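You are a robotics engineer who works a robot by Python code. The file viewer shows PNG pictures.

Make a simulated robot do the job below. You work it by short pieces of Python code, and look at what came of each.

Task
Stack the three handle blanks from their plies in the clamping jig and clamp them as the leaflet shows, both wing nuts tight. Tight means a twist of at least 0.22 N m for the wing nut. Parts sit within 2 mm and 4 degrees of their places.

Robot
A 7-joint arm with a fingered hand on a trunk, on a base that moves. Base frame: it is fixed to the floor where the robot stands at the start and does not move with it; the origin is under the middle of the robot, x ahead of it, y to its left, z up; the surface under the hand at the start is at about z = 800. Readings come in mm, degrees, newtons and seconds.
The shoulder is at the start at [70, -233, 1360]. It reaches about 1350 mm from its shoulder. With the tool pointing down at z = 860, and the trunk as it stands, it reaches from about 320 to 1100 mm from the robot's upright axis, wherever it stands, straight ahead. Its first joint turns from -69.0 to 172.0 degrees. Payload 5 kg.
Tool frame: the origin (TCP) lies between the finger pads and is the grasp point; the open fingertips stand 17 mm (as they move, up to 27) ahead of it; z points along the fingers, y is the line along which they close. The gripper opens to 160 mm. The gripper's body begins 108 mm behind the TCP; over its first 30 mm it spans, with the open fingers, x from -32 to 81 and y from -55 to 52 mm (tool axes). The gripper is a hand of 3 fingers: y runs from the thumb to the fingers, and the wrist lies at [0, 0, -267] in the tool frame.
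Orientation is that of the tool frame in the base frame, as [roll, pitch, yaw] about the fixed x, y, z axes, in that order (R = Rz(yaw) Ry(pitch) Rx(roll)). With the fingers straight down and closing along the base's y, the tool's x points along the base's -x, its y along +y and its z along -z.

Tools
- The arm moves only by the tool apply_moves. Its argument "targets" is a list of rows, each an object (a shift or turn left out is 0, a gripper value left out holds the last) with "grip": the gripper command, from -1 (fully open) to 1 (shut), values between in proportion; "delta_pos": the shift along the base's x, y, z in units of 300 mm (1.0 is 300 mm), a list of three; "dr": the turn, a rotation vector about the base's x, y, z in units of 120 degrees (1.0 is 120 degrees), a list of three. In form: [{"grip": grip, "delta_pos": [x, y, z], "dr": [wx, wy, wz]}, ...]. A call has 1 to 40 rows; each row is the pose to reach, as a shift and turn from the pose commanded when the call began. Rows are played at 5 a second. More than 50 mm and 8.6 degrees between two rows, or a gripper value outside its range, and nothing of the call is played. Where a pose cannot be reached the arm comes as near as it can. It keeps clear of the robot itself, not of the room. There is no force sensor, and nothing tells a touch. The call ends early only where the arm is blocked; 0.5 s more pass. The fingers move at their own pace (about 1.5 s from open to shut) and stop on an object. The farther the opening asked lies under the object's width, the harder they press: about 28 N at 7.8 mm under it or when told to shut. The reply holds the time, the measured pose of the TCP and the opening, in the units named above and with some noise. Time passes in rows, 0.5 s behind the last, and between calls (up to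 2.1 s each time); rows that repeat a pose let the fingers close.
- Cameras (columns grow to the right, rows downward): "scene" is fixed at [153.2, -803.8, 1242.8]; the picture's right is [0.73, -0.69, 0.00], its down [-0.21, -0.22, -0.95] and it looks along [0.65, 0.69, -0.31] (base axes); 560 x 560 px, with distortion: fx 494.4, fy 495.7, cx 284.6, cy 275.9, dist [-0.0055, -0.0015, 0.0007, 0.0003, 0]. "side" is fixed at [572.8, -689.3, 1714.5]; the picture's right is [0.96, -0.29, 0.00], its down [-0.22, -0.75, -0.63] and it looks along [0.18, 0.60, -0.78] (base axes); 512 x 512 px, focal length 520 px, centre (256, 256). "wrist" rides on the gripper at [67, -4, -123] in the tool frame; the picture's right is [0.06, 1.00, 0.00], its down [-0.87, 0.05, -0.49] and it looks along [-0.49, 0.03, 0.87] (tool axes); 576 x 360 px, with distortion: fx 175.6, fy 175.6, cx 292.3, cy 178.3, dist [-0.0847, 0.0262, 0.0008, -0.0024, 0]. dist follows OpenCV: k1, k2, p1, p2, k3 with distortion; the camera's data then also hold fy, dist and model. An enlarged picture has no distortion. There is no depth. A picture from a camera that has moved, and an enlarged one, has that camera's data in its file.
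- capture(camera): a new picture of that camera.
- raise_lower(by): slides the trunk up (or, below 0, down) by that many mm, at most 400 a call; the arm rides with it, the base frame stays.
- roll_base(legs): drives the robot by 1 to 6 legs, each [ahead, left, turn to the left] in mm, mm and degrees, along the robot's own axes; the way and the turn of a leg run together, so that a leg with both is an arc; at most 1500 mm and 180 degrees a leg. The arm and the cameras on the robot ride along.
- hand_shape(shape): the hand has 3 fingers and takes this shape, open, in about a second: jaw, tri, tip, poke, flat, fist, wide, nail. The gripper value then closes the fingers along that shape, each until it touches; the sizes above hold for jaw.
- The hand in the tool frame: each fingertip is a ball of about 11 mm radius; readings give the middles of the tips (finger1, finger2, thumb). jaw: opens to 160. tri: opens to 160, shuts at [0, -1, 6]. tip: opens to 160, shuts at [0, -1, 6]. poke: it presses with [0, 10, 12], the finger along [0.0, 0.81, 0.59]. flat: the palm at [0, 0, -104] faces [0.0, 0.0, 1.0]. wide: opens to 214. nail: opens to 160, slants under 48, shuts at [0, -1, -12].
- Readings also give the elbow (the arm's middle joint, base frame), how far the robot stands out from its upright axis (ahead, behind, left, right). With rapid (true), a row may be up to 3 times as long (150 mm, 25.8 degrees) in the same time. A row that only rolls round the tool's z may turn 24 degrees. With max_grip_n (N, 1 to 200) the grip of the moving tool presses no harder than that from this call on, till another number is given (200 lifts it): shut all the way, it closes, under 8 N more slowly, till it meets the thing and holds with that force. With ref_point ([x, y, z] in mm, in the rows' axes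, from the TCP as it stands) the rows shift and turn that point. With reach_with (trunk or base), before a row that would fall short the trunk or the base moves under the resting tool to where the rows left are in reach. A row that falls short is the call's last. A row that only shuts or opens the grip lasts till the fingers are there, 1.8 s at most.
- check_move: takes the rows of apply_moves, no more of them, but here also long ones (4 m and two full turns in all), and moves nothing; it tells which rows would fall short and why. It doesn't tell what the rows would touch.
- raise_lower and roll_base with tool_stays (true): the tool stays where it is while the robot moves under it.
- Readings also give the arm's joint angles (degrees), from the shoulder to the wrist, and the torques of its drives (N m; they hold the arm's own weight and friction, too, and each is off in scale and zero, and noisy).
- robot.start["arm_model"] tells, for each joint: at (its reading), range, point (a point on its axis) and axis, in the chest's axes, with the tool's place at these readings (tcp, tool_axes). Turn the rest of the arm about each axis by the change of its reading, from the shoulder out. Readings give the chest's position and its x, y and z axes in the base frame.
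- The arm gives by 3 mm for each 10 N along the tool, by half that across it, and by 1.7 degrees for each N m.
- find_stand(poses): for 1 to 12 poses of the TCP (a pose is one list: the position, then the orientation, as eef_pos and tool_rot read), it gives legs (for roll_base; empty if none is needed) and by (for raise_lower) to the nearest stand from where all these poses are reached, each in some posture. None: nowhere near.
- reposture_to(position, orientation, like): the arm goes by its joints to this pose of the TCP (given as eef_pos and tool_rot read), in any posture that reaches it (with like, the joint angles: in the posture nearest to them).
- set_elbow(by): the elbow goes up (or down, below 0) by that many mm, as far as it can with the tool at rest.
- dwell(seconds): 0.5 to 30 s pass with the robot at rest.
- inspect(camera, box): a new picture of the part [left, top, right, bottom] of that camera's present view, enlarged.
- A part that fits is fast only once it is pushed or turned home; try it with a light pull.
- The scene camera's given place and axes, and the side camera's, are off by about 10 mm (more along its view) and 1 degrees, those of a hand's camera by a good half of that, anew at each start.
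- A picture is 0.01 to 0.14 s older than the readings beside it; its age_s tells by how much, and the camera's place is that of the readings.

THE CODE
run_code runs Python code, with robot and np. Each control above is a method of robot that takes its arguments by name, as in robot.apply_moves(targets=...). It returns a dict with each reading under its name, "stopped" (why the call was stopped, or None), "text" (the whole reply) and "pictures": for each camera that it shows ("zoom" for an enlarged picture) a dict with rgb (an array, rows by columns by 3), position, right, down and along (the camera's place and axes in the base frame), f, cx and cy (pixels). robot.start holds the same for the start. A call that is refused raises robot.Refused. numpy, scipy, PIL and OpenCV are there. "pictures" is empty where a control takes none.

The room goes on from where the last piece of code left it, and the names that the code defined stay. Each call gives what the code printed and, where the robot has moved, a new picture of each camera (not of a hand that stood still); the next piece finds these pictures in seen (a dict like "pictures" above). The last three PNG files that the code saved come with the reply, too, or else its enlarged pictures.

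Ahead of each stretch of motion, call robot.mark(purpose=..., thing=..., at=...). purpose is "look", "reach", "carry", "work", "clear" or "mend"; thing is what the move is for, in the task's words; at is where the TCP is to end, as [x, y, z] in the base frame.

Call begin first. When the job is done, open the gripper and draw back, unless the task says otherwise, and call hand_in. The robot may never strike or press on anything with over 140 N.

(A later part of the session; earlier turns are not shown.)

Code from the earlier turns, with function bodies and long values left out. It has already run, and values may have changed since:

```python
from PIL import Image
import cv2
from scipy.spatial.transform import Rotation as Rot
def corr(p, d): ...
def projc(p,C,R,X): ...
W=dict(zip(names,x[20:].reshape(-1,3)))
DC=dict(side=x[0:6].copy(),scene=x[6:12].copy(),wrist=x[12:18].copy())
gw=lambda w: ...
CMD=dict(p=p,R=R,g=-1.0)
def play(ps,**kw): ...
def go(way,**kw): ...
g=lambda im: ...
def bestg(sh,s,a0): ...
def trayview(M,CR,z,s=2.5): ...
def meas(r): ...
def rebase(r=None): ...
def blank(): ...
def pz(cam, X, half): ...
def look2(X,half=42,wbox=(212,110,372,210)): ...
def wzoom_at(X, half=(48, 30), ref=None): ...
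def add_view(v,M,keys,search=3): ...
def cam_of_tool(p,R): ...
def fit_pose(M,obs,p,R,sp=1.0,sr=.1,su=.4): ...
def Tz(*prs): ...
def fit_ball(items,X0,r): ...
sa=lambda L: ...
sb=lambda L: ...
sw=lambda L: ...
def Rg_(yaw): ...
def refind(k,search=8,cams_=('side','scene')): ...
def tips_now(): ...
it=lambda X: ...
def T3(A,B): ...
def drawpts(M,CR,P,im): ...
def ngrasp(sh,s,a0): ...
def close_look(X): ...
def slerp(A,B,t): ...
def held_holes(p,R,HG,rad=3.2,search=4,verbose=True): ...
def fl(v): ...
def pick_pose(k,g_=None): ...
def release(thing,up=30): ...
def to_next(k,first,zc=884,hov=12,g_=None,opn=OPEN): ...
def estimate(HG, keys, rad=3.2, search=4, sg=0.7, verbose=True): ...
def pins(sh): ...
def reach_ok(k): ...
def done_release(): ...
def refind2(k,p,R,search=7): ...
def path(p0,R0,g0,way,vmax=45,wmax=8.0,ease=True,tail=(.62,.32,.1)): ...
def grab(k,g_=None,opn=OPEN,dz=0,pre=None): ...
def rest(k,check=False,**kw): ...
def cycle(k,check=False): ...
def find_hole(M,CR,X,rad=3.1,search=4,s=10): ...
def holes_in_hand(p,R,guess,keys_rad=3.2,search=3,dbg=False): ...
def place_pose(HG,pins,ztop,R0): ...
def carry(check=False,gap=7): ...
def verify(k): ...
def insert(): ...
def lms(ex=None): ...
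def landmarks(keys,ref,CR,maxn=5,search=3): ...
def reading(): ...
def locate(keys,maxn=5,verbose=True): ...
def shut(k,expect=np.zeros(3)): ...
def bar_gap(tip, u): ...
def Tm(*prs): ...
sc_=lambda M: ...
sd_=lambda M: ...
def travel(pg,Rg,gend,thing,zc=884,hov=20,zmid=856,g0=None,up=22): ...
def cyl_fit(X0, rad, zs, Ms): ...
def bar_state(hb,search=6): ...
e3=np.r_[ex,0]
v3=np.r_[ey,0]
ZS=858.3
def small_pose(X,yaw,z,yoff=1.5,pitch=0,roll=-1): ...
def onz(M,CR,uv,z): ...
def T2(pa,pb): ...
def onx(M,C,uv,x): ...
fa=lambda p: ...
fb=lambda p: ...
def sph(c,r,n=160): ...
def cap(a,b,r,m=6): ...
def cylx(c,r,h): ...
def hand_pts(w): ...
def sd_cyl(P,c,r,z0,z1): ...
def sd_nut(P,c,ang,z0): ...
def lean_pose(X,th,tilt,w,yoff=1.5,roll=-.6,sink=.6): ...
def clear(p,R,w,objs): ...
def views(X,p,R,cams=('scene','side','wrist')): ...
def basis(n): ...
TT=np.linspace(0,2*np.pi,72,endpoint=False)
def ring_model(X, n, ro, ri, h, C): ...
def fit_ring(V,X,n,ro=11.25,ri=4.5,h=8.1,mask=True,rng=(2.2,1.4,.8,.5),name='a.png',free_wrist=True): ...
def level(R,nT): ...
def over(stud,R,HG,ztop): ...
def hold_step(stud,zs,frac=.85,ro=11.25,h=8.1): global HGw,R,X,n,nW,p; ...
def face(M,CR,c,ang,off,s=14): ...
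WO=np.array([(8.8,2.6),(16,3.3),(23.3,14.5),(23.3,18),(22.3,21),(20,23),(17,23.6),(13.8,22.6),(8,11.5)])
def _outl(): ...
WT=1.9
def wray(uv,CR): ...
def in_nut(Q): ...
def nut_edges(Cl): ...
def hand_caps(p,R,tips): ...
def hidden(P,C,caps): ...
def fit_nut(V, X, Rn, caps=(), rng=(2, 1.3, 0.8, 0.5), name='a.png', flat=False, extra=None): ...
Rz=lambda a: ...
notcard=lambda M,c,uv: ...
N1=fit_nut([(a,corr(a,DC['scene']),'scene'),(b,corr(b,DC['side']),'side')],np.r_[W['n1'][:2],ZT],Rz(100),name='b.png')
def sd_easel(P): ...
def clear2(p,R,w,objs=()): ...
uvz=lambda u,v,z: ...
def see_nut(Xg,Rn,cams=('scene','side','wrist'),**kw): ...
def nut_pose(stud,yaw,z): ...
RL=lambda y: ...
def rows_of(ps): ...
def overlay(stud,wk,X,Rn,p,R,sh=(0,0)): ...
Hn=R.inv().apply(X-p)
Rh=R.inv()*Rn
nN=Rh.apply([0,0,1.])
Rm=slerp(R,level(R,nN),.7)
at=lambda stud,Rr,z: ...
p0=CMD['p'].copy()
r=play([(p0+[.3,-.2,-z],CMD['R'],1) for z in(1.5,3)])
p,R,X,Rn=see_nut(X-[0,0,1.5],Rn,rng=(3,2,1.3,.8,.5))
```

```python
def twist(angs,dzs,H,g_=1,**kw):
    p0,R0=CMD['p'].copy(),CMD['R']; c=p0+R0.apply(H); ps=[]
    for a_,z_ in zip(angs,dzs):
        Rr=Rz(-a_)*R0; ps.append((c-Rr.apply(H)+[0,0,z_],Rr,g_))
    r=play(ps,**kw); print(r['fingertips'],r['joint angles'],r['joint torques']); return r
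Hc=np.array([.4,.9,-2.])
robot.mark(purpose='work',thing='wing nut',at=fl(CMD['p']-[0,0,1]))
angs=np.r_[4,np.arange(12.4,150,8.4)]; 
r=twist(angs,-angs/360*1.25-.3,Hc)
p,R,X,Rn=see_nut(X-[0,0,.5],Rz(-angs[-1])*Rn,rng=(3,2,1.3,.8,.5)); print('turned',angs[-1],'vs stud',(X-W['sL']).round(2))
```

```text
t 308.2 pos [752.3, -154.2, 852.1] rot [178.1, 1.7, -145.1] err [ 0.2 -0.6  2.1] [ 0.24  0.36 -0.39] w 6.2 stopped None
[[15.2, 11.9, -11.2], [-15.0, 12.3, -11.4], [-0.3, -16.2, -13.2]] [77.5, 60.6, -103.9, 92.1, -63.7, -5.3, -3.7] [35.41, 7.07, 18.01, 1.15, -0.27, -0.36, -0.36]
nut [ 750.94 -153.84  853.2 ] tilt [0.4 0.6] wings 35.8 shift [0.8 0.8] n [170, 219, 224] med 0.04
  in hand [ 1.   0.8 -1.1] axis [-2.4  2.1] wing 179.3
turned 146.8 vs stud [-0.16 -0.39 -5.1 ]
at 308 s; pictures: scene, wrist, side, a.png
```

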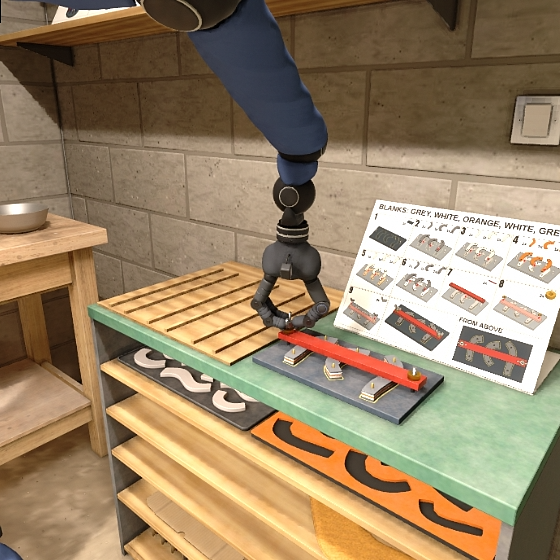

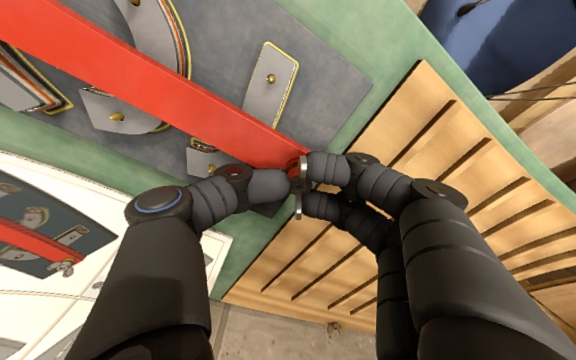

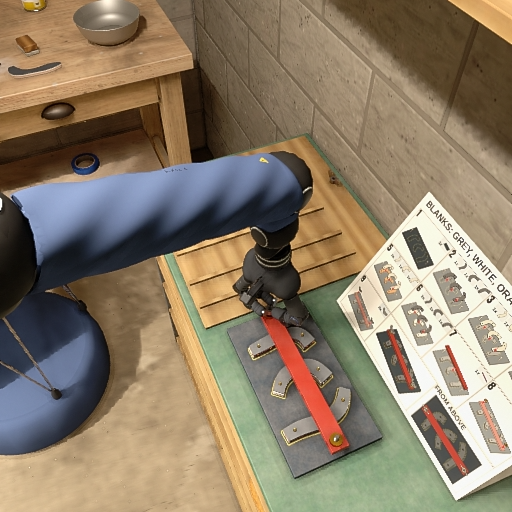

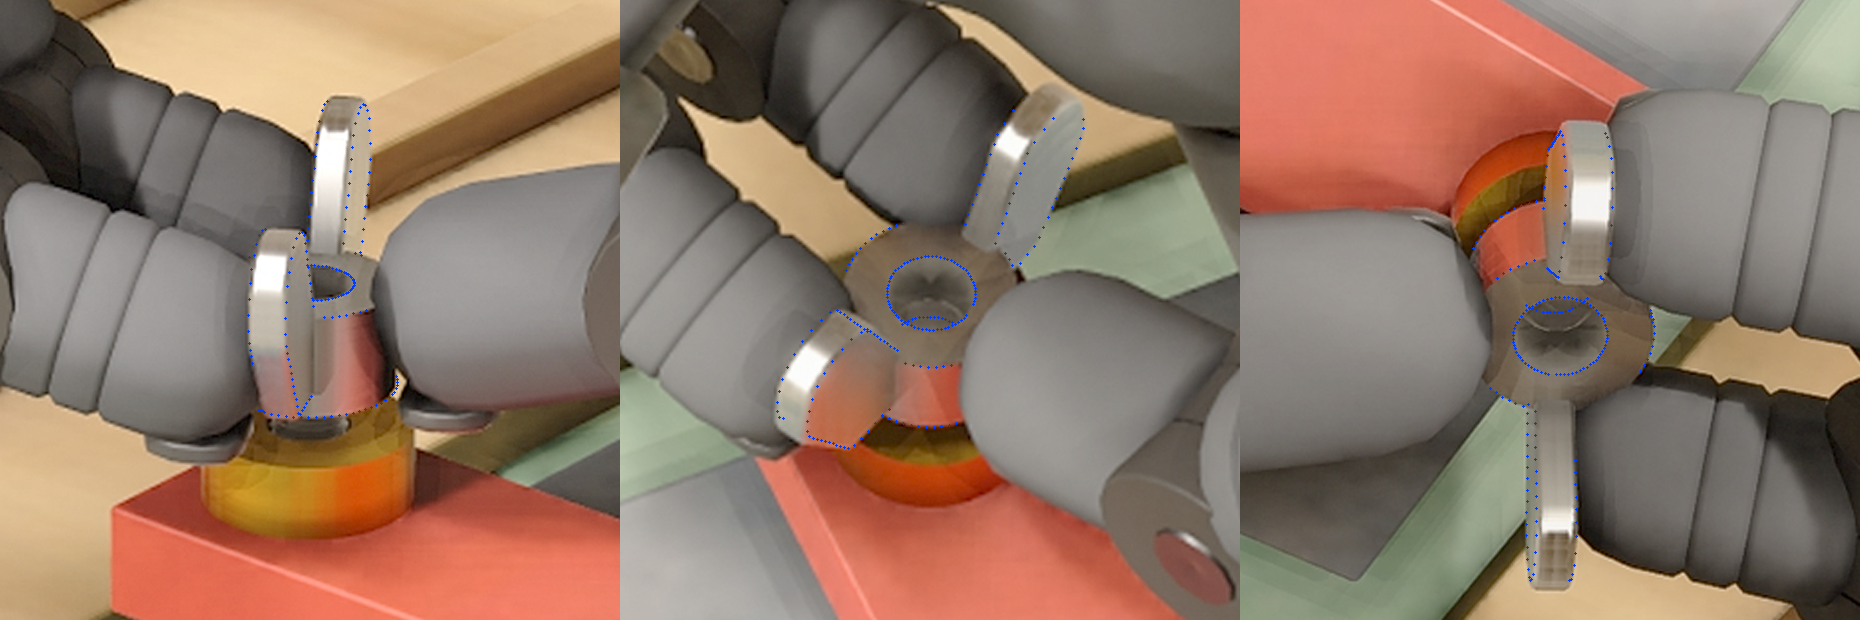

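```python
angs=np.r_[np.arange(8.4,150,8.4),150,153]
r=twist(angs,-angs/360*1.25+.5,Hc)
p,R,X,Rn=see_nut(X-[0,0,.5],Rz(-angs[-1])*Rn,rng=(3,2,1.3,.8,.5)); print('turned',angs[-1],'vs stud',(X-W['sL']).round(2))
```

```text
t 312.2 pos [749.7, -152.8, 850.8] rot [178.3, 1.4, 62.2] err [-0.6  0.4  0.8] [ 0.31 -0.39 -0.09] w 6.2 stopped None
[[15.2, 11.9, -11.2], [-15.0, 12.3, -11.4], [-0.3, -16.2, -13.2]] [67.5, 60.1, -88.9, 92.9, -72.3, -14.4, 149.3] [36.01, 13.25, 18.74, 2.31, -0.4, -0.37, -0.23]
nut [ 750.88 -154.04  852.84] tilt [-0.2  0.1] wings -116.8 shift [ 0.4 -0.3] n [166, 211, 230] med 0.06
  in hand [-0.1  1.7 -2.2] axis [-1.5  1.4] wing 179.1
turned 153.0 vs stud [-0.22 -0.59 -5.46]
at 312 s; pictures: scene, wrist, side, a.png
```

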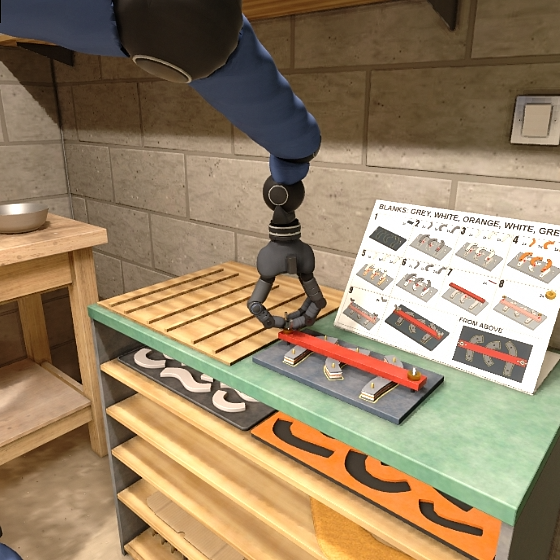

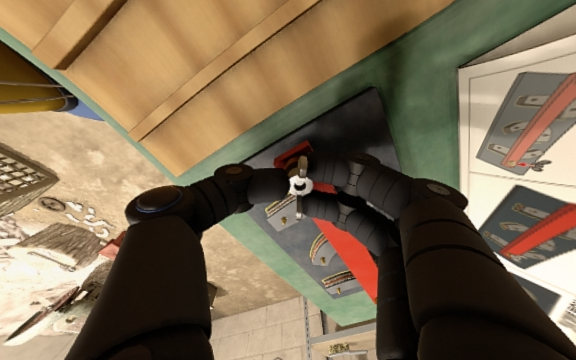

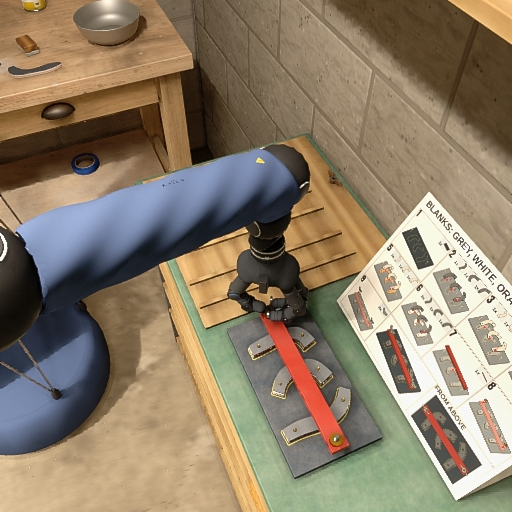

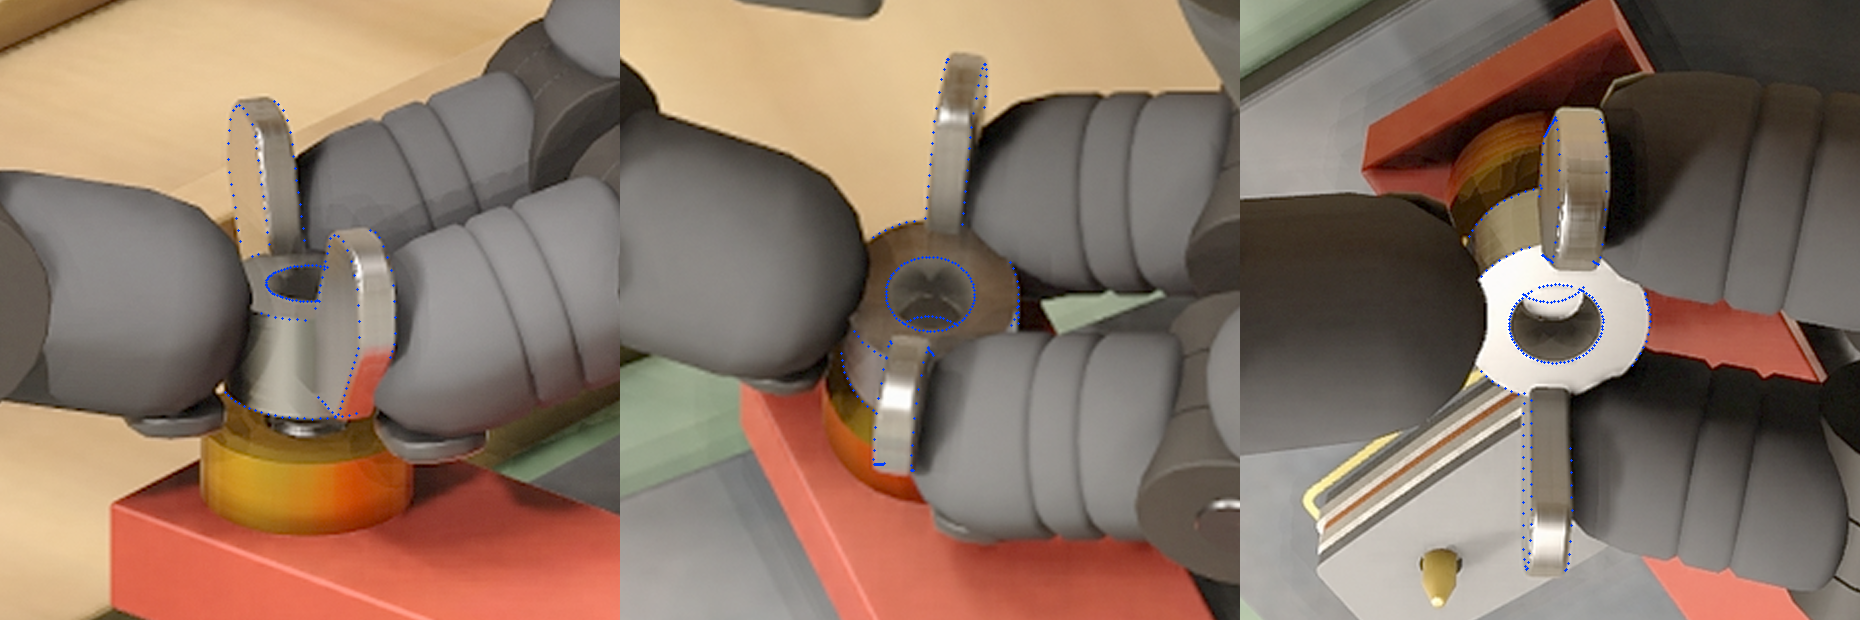

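```python
r=play([(CMD['p']+[0,0,z],CMD['R'],1) for z in(2,3.8)]); print(r['fingertips'],r['joint torques'])
p,R,X2,Rn2=see_nut(X,Rn,rng=(3,2,1.3,.8,.5)); print('rose',(X2-X).round(2))
```

```text
t 312.8 pos [750.4, -153.0, 852.4] rot [178.3, 1.4, 62.4] err [ 0.1  0.2 -1.4] [ 0.31 -0.39  0.11] w 4.5 stopped None
[[15.2, 13.8, -11.2], [-15.3, 11.6, -10.5], [-0.3, -16.2, -13.2]] [40.15, 14.09, 21.97, 2.42, -0.43, -0.88, 0.07]
nut [ 750.89 -154.02  852.84] tilt [-0.2  0.1] wings -117.1 shift [ 0.7 -0. ] n [164, 212, 230] med 0.05
  in hand [ 0.4  1.4 -0.5] axis [-1.4  1.4] wing 179.5
rose [0.   0.02 0.01]
at 313 s; pictures: scene, wrist, side, a.png
```

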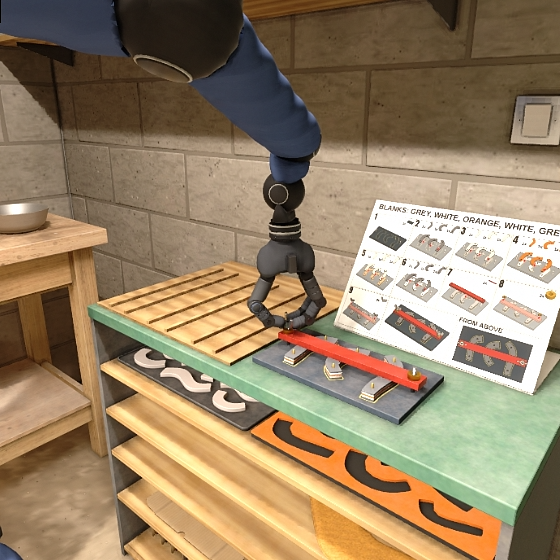

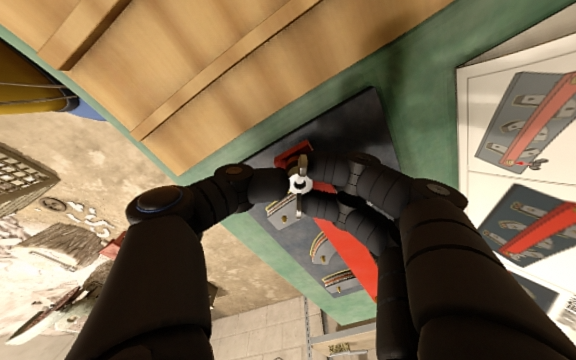

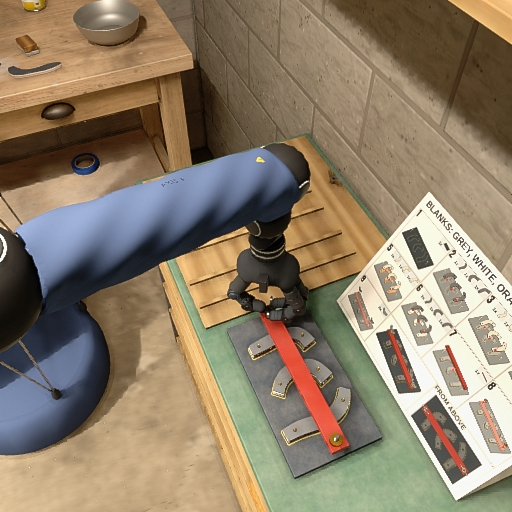

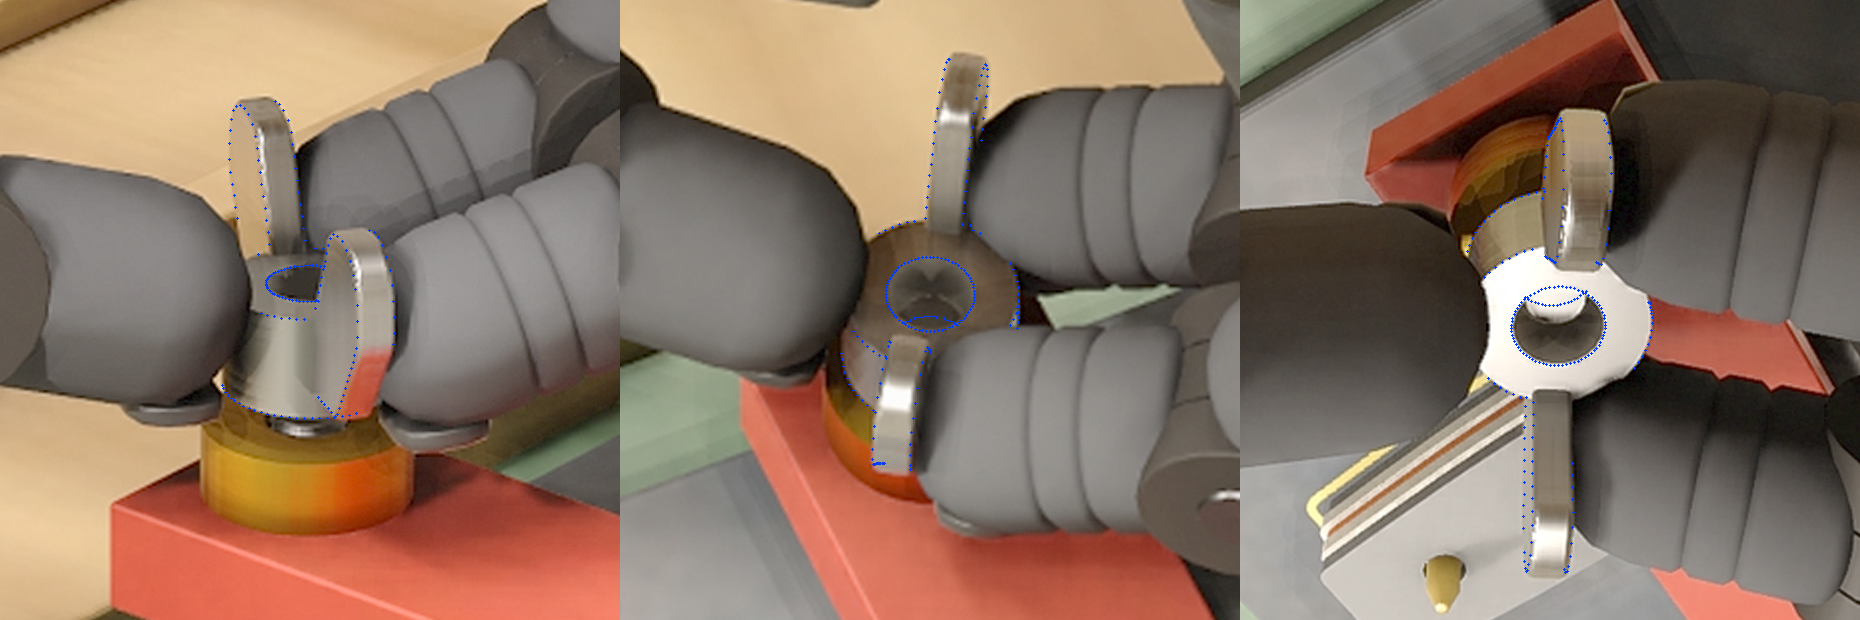

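```python
NL=(X2,Rn2); turnsL=298.
def sd_nut(P,c,ang,z0):
    a=np.radians(ang); r_=np.abs((P[:,:2]-c[:2])@[np.cos(a),np.sin(a)]); t_=np.abs((P[:,:2]-c[:2])@[-np.sin(a),np.cos(a)]); z_=P[:,2]-z0
    poly=np.vstack([WO,[(5,11),(5,2.6)]]).astype(np.float32); d=np.full(len(P),99.); near=(r_<50)&(t_<25)&(z_<50)
    d2=np.array([-cv2.pointPolygonTest(poly,(float(a_),float(b_)),True) for a_,b_ in zip(r_[near],z_[near])])
    if near.any(): e=np.c_[d2,t_[near]-WT]; d[near]=np.minimum(e.max(1),0)+np.linalg.norm(np.maximum(e,0),axis=1)
    return np.minimum(d,sd_cyl(P,c,9,z0,z0+11))
for tilt in(4.5,5.5,6.5):
    pg,Rg,dz=lean_pose(W['n1'],2.5,tilt,35,yoff=9.5,roll=-1,sink=0); print(tilt,pg.round(1),dz,clear2(pg,Rg,35,['n1']))
pg,Rg,dz=lean_pose(W['n1'],2.5,5.5,35,yoff=9.5,roll=-1,sink=0)
p0,R0=CMD['p'].copy(),CMD['R']; g1=gw(35)
ps=[(p0-[0,0,1.5],R0,g1)]*2+path(p0-[0,0,1.5],R0,g1,[(p0+[0,0,28],R0,g1),(p0+[15,25,42],slerp(R0,Rg,.1),g1),(uvz(880,-50,895),slerp(R0,Rg,.62),g1),(pg-e3*45+[0,0,58],Rg,g1),(pg-e3*6+[0,0,36],Rg,g1),(pg-e3*1.5+[0,0,24],Rg,g1)],vmax=42,wmax=8.3)
for p_,R_,_ in ps[-8:]: print(p_.round(),clear2(p_,R_,35,['n1']))
print(len(ps),min(clear2(p_,R_,35)['easel'] for p_,R_,_ in ps),robot.check_move(targets=rows_of(ps))['text'])
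```

```text
4.5 [1032.9  191.   807. ] [0.  2.4 0.7] {'wall': 0.8, 'n1': 2.6, 'easel': 247.0}
5.5 [1033.   191.   807.3] [0.  2.9 1. ] {'wall': 5.1, 'n1': 2.4, 'easel': 246.7}
6.5 [1033.1  191.   807.6] [0.  3.4 1.3] {'wall': 7.2, 'n1': 2.2, 'easel': 246.4}
[915. 113. 890.] {'wall': 115.2, 'n1': 99.0, 'easel': 177.2}
[927. 133. 887.] {'wall': 110.2, 'n1': 99.0, 'easel': 187.4}
[943. 154. 882.] {'wall': 98.5, 'n1': 91.6, 'easel': 203.0}
[967. 177. 873.] {'wall': 72.0, 'n1': 70.8, 'easel': 222.8}
[1003.  188.  859.] {'wall': 34.9, 'n1': 46.4, 'easel': 233.3}
[1024.  190.  846.] {'wall': 13.7, 'n1': 18.8, 'easel': 238.5}
[1030.  191.  835.] {'wall': 7.6, 'n1': 10.1, 'easel': 241.6}
[1032.  191.  831.] {'wall': 6.6, 'n1': 7.5, 'easel': 242.4}
23 103.6 every row is in reach
fingertips at the last pose, as now bent (base frame): [[1014.0, 200.0, 841.0], [1043.0, 204.0, 844.0], [1033.0, 173.0, 844.0]]
at 313 s; pictures: scene, wrist, side
```

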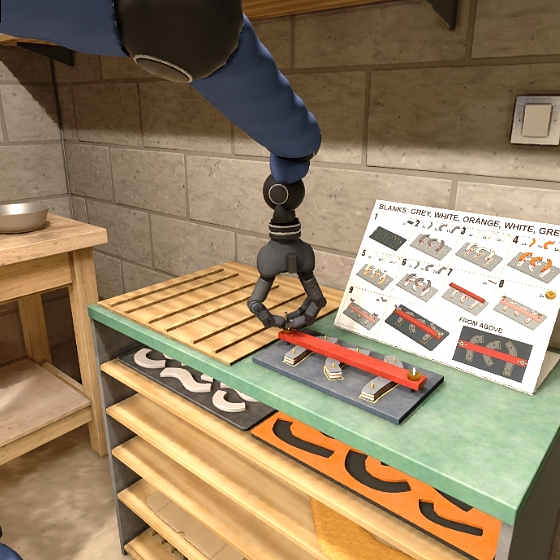

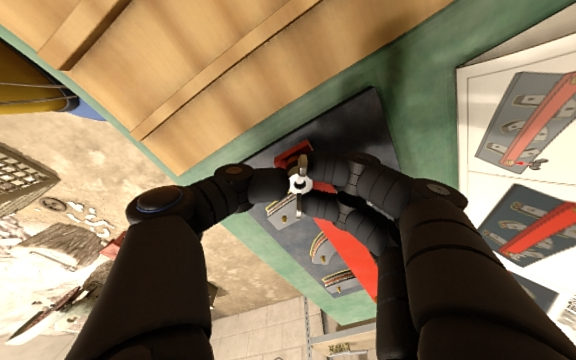

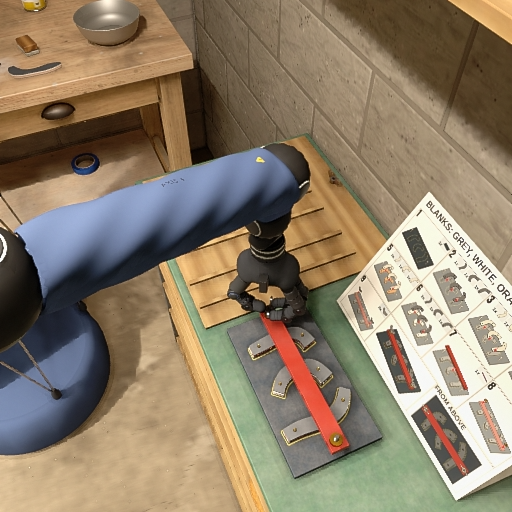

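```python
pg,Rg,dz=lean_pose(W['n1'],2.5,6,35,yoff=9.5,roll=-1,sink=0)
robot.mark(purpose='clear',thing='wing nut',at=fl(p0))
play([(p0,R0,g1)])
ps=go([(p0+[0,0,28],R0,g1),(p0+[15,25,42],slerp(R0,Rg,.1),g1),(uvz(880,-50,895),slerp(R0,Rg,.62),g1),(pg-e3*45+[0,0,58],Rg,g1),(pg-e3*7+[0,0,35],Rg,g1),(pg-e3*2+[0,0,22],Rg,g1)],vmax=42,wmax=8.3)
robot.mark(purpose='reach',thing='wing nut',at=fl(pg))
r=play(ps); print(r['joint torques'],r['joint angles'])
p,R=locate(['n1'])
print('off',(p-pg).round(1),np.degrees((R*Rg.inv()).as_rotvec()).round(2))
_=see_nut(*N1)
```

```text
t 314.2 pos [750.2, -153.3, 854.5] rot [178.2, 1.4, 62.4] err [-0.1 -0.1  0.7] [ 0.27 -0.48  0.11] w 33.7 stopped None
t 318.9 pos [1032.4, 188.7, 828.9] rot [179.0, 5.5, -170.7] err [ 1.3 -2.  -0.6] [0.18 0.53 0.01] w 34.2 stopped None
[60.82, 1.94, 13.88, -1.95, 0.05, -0.44, 0.28] [78.7, 16.6, -107.5, 50.4, -61.6, 2.5, 28.1]
seen ['n1'] pose [1031.82  189.93  828.64] [179.0, 5.5, -170.7] vs reading [0.1 0.1 0.1] res 0.0
off [-1.2 -1.1 21.2] [ 0.21  0.51 -0.01]
nut [1030.72  200.05  807.64] tilt [0.8 0.4] wings 99.1 shift [-0.1 -0.3] n [271, 237, 279] med 0.03
  in hand [ 1.3  9.8 21.1] axis [-6.4  1.3] wing 90.1
at 319 s; pictures: scene, wrist, side, a.png
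```

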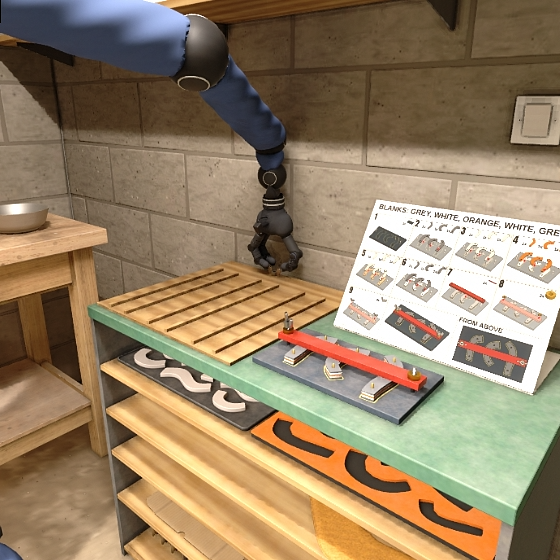

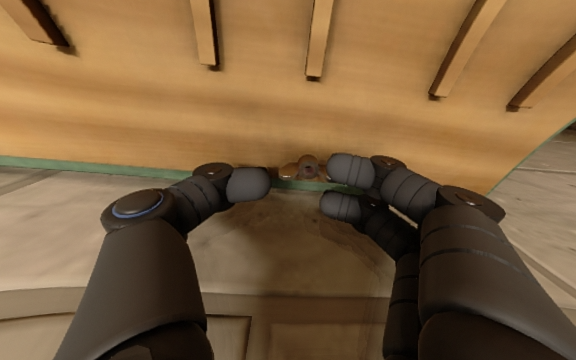

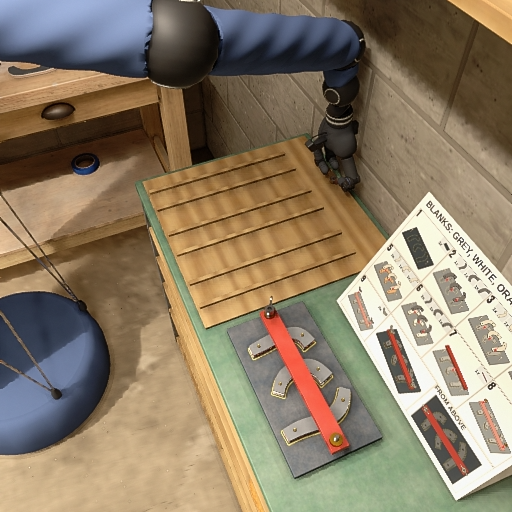

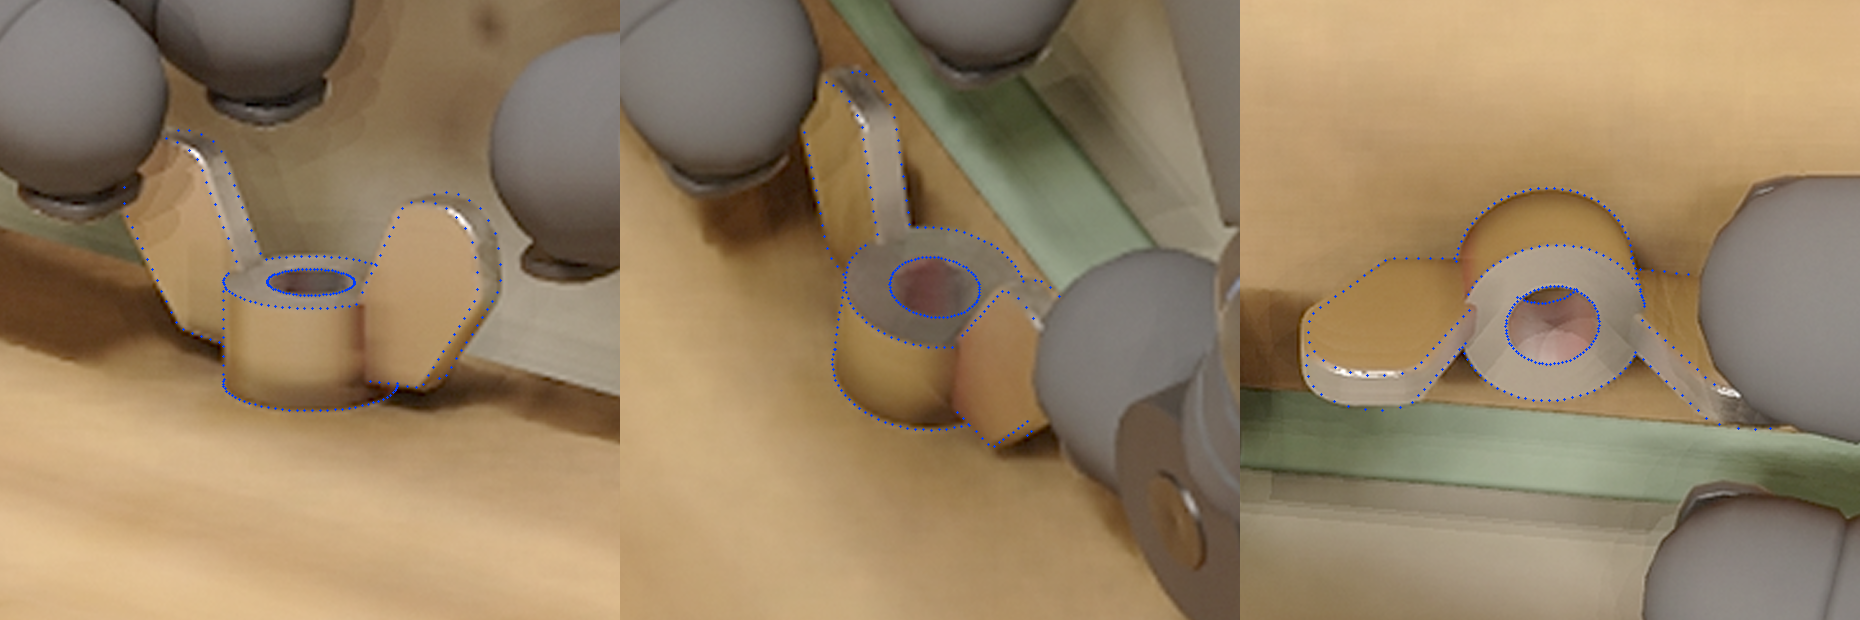

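```python
CMD.update(p=p,R=R)
tgt=pg+[0.0,0.0,-0.7]
r=play([(p*.55+tgt*.45+[.4,.4,0],Rg,g1),(p*.15+tgt*.85,Rg,g1),(tgt,Rg,g1)]); print(r['fingertips'],r['joint torques'])
p,R=locate(['n1']); print('off',(p-pg).round(1))
_=see_nut(*N1)
```

```text
t 319.7 pos [1032.8, 193.0, 807.6] rot [179.3, 6.1, -171.0] err [-0.3  2.   0.8] [-0.02 -0.11 -0.32] w 33.8 stopped None
[[15.6, 28.4, -12.0], [-15.1, 28.3, -11.6], [0.5, -30.1, -13.0]] [58.24, 1.98, 13.56, -2.26, -0.07, -0.66, 0.08]
seen ['n1'] pose [1033.25  192.58  808.4 ] [179.3, 6.1, -170.8] vs reading [ 1.  -0.8  0.3] res 0.02
off [0.2 1.6 0.9]
nut [1030.67  200.07  807.75] tilt [0.6 0.1] wings 99.0 shift [ 0.9 -0.9] n [261, 255, 289] med 0.03
  in hand [0.6 6.9 0.4] axis [-6.7  0.7] wing 90.1
at 320 s; pictures: scene, wrist, side, a.png
```

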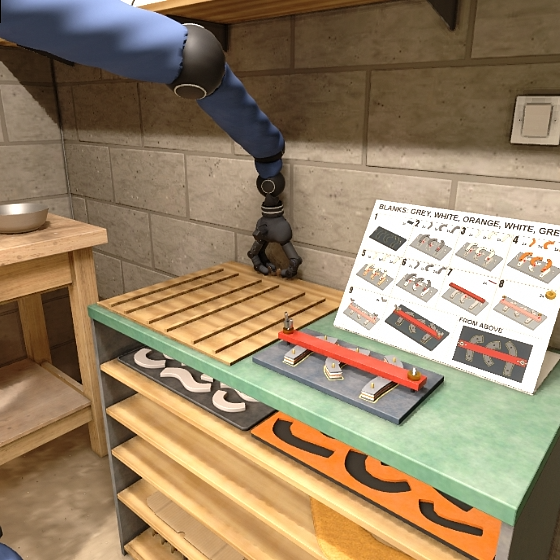

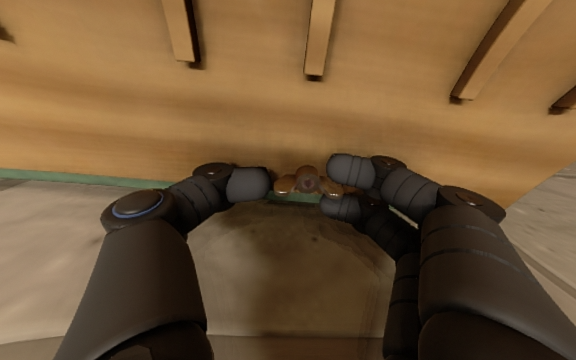

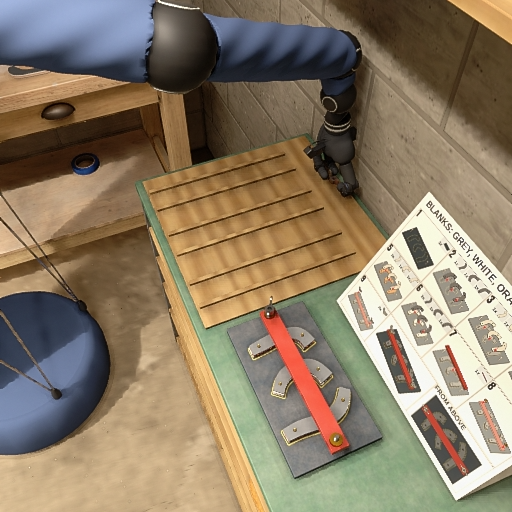

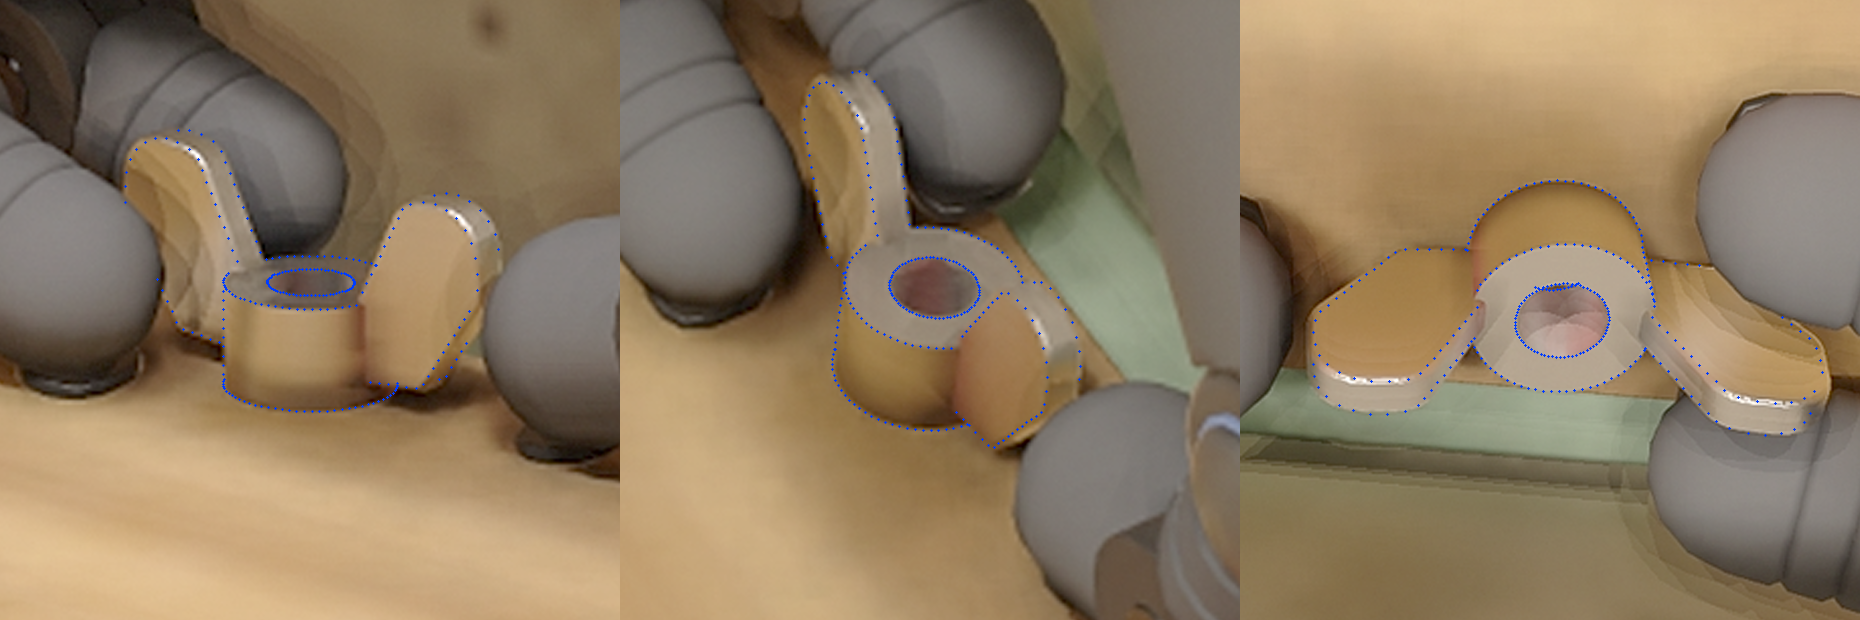

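```python
r=play([(CMD['p'],CMD['R'],1.0)],max_grip_n=8); print(r['fingertips'],r['joint torques'])
p,R,X,Rn=see_nut(N1[0]+v3*2,N1[1],rng=(3,2,1.3,.8,.5))
```

```text
t 320.8 pos [1032.9, 192.8, 807.6] rot [179.2, 6.2, -170.9] err [-0.2  1.8  0.8] [ 0.09 -0.19 -0.21] w 20.7 stopped None
[[15.2, 22.9, -12.0], [-15.3, 16.4, -12.6], [0.4, -25.0, -13.6]] [56.5, 1.99, 13.19, -2.24, -0.24, -0.56, 0.06]
nut [1029.48  202.47  807.77] tilt [0.5 0.1] wings 99.6 shift [ 0.5 -0.8] n [219, 217, 235] med 0.04
  in hand [1.4 9.7 0.3] axis [-6.6  0.8] wing 89.6
at 321 s; pictures: scene, wrist, side, a.png
```

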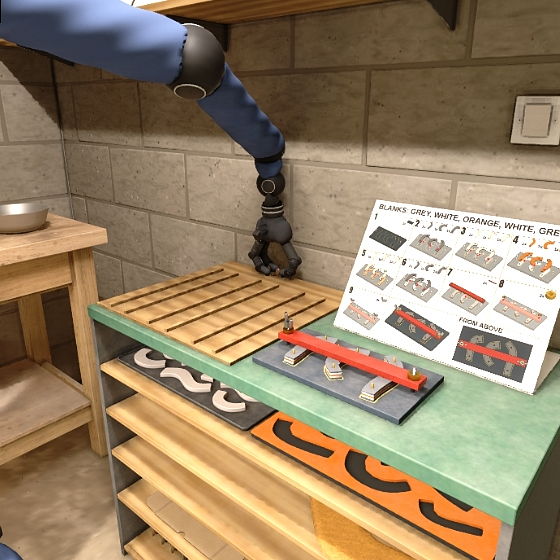

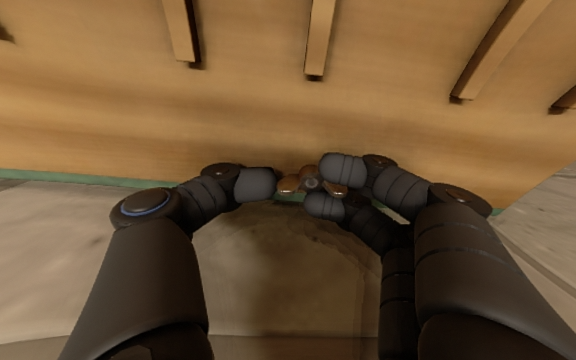

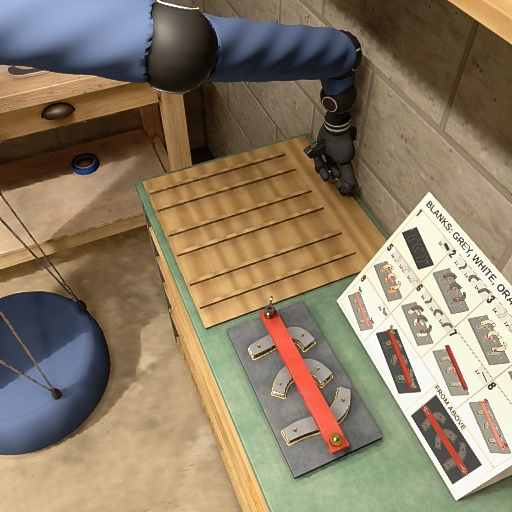

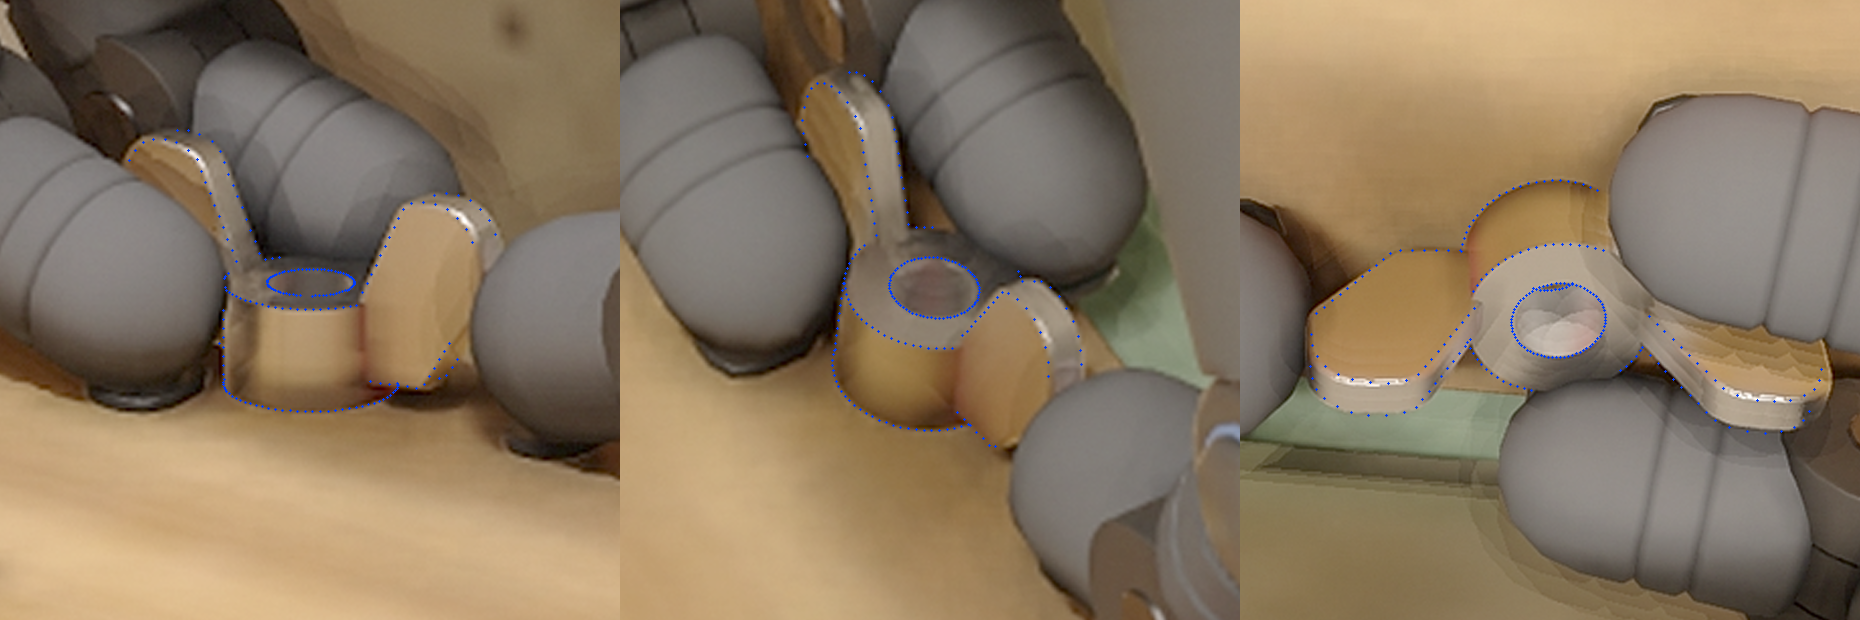

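```python
robot.mark(purpose='carry',thing='wing nut',at=[783.7,-422.6,856])
p0=CMD['p'].copy(); R0=CMD['R']; Hn=R.inv().apply(X-p); Rh=R.inv()*Rn
r=play([(p0+[0,0,z]-e3*u,R0,1.0) for z,u in((3,0),(9,0),(16,2))])
print(r['fingertips'])
p,R,_=reading()
p,R,X,Rn=see_nut(p+R.apply(Hn),R*Rh,rng=(3,2,1.3,.8,.5))
```

```text
t 321.9 pos [1029.1, 191.1, 823.1] rot [179.3, 6.1, -170.8] err [-2.   0.4  0.3] [-0.02 -0.11 -0.12] w 13.6 stopped None
[[14.9, 21.3, -13.1], [-14.3, 8.3, -11.5], [0.7, -19.7, -14.2]]
nut [1024.67  198.24  824.61] tilt [2.2 0.8] wings 97.2 shift [ 2.8 -0.1] n [192, 186, 155] med 0.13
  in hand [ 3.   7.4 -2. ] axis [-8.5  1.1] wing 92.0
at 322 s; pictures: scene, wrist, side, a.png
```

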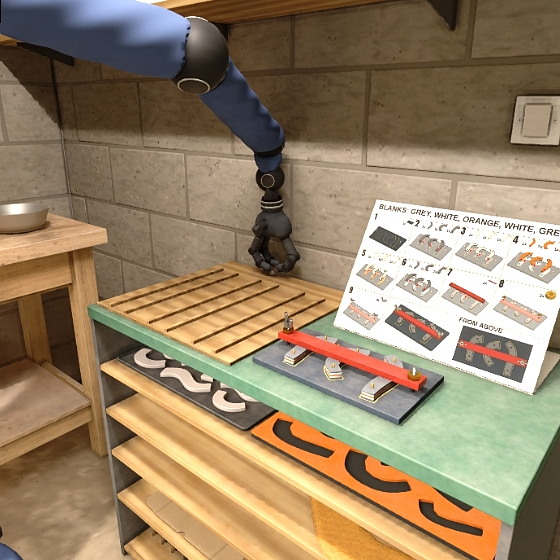

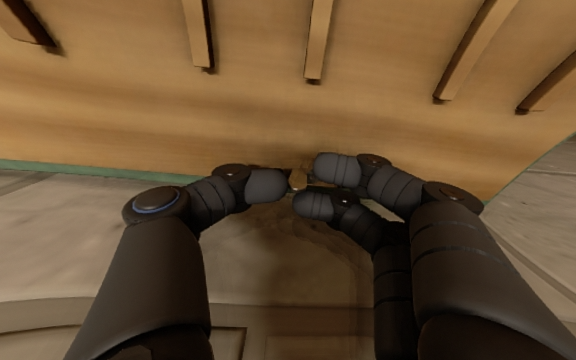

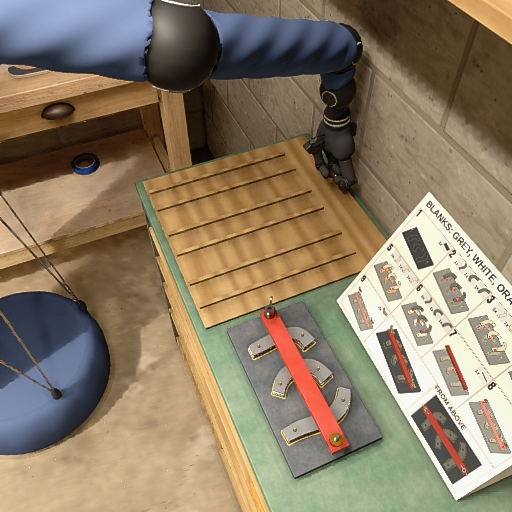

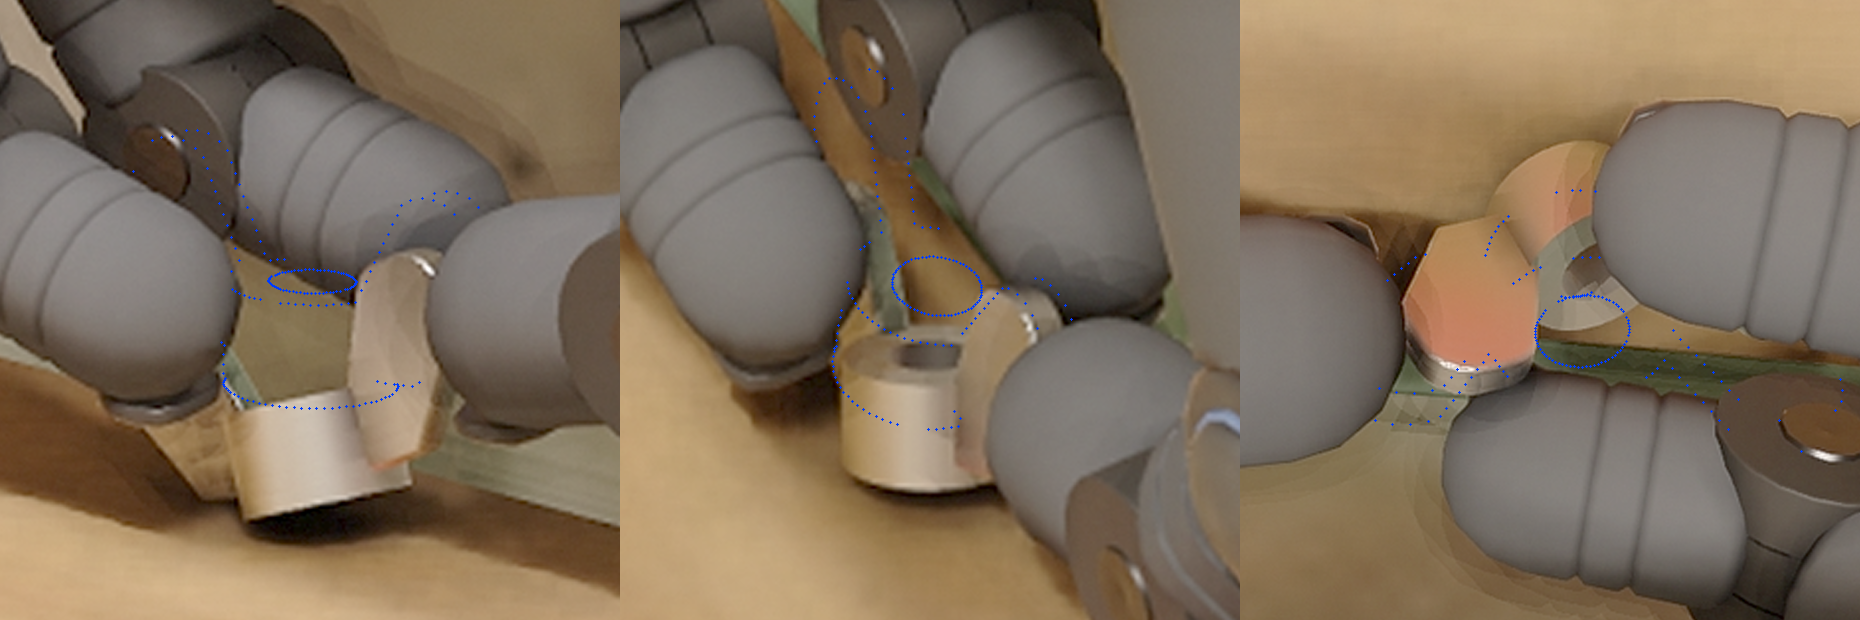

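```python
best=None
X0=np.array([1025,200,812.]); 
Rg0=Rot.from_rotvec(-np.radians(20)*e3)*Rz(99)
print(Rg0.apply([0,0,1]))
p,R,X,Rn=see_nut(X0,Rg0,rng=(5,4,3,2,1.3,.8,.5))
```

```text
[-0.04049654  0.33961421  0.93969262]
nut [1023.42  193.44  812.87] tilt [-9.8 28.9] wings 108.9 shift [0.9 4. ] n [280, 170, 101] med 0.09
  in hand [6.5 2.6 9.5] axis [-0.2 30.7] wing 76.6
at 323 s; pictures: a.png
```

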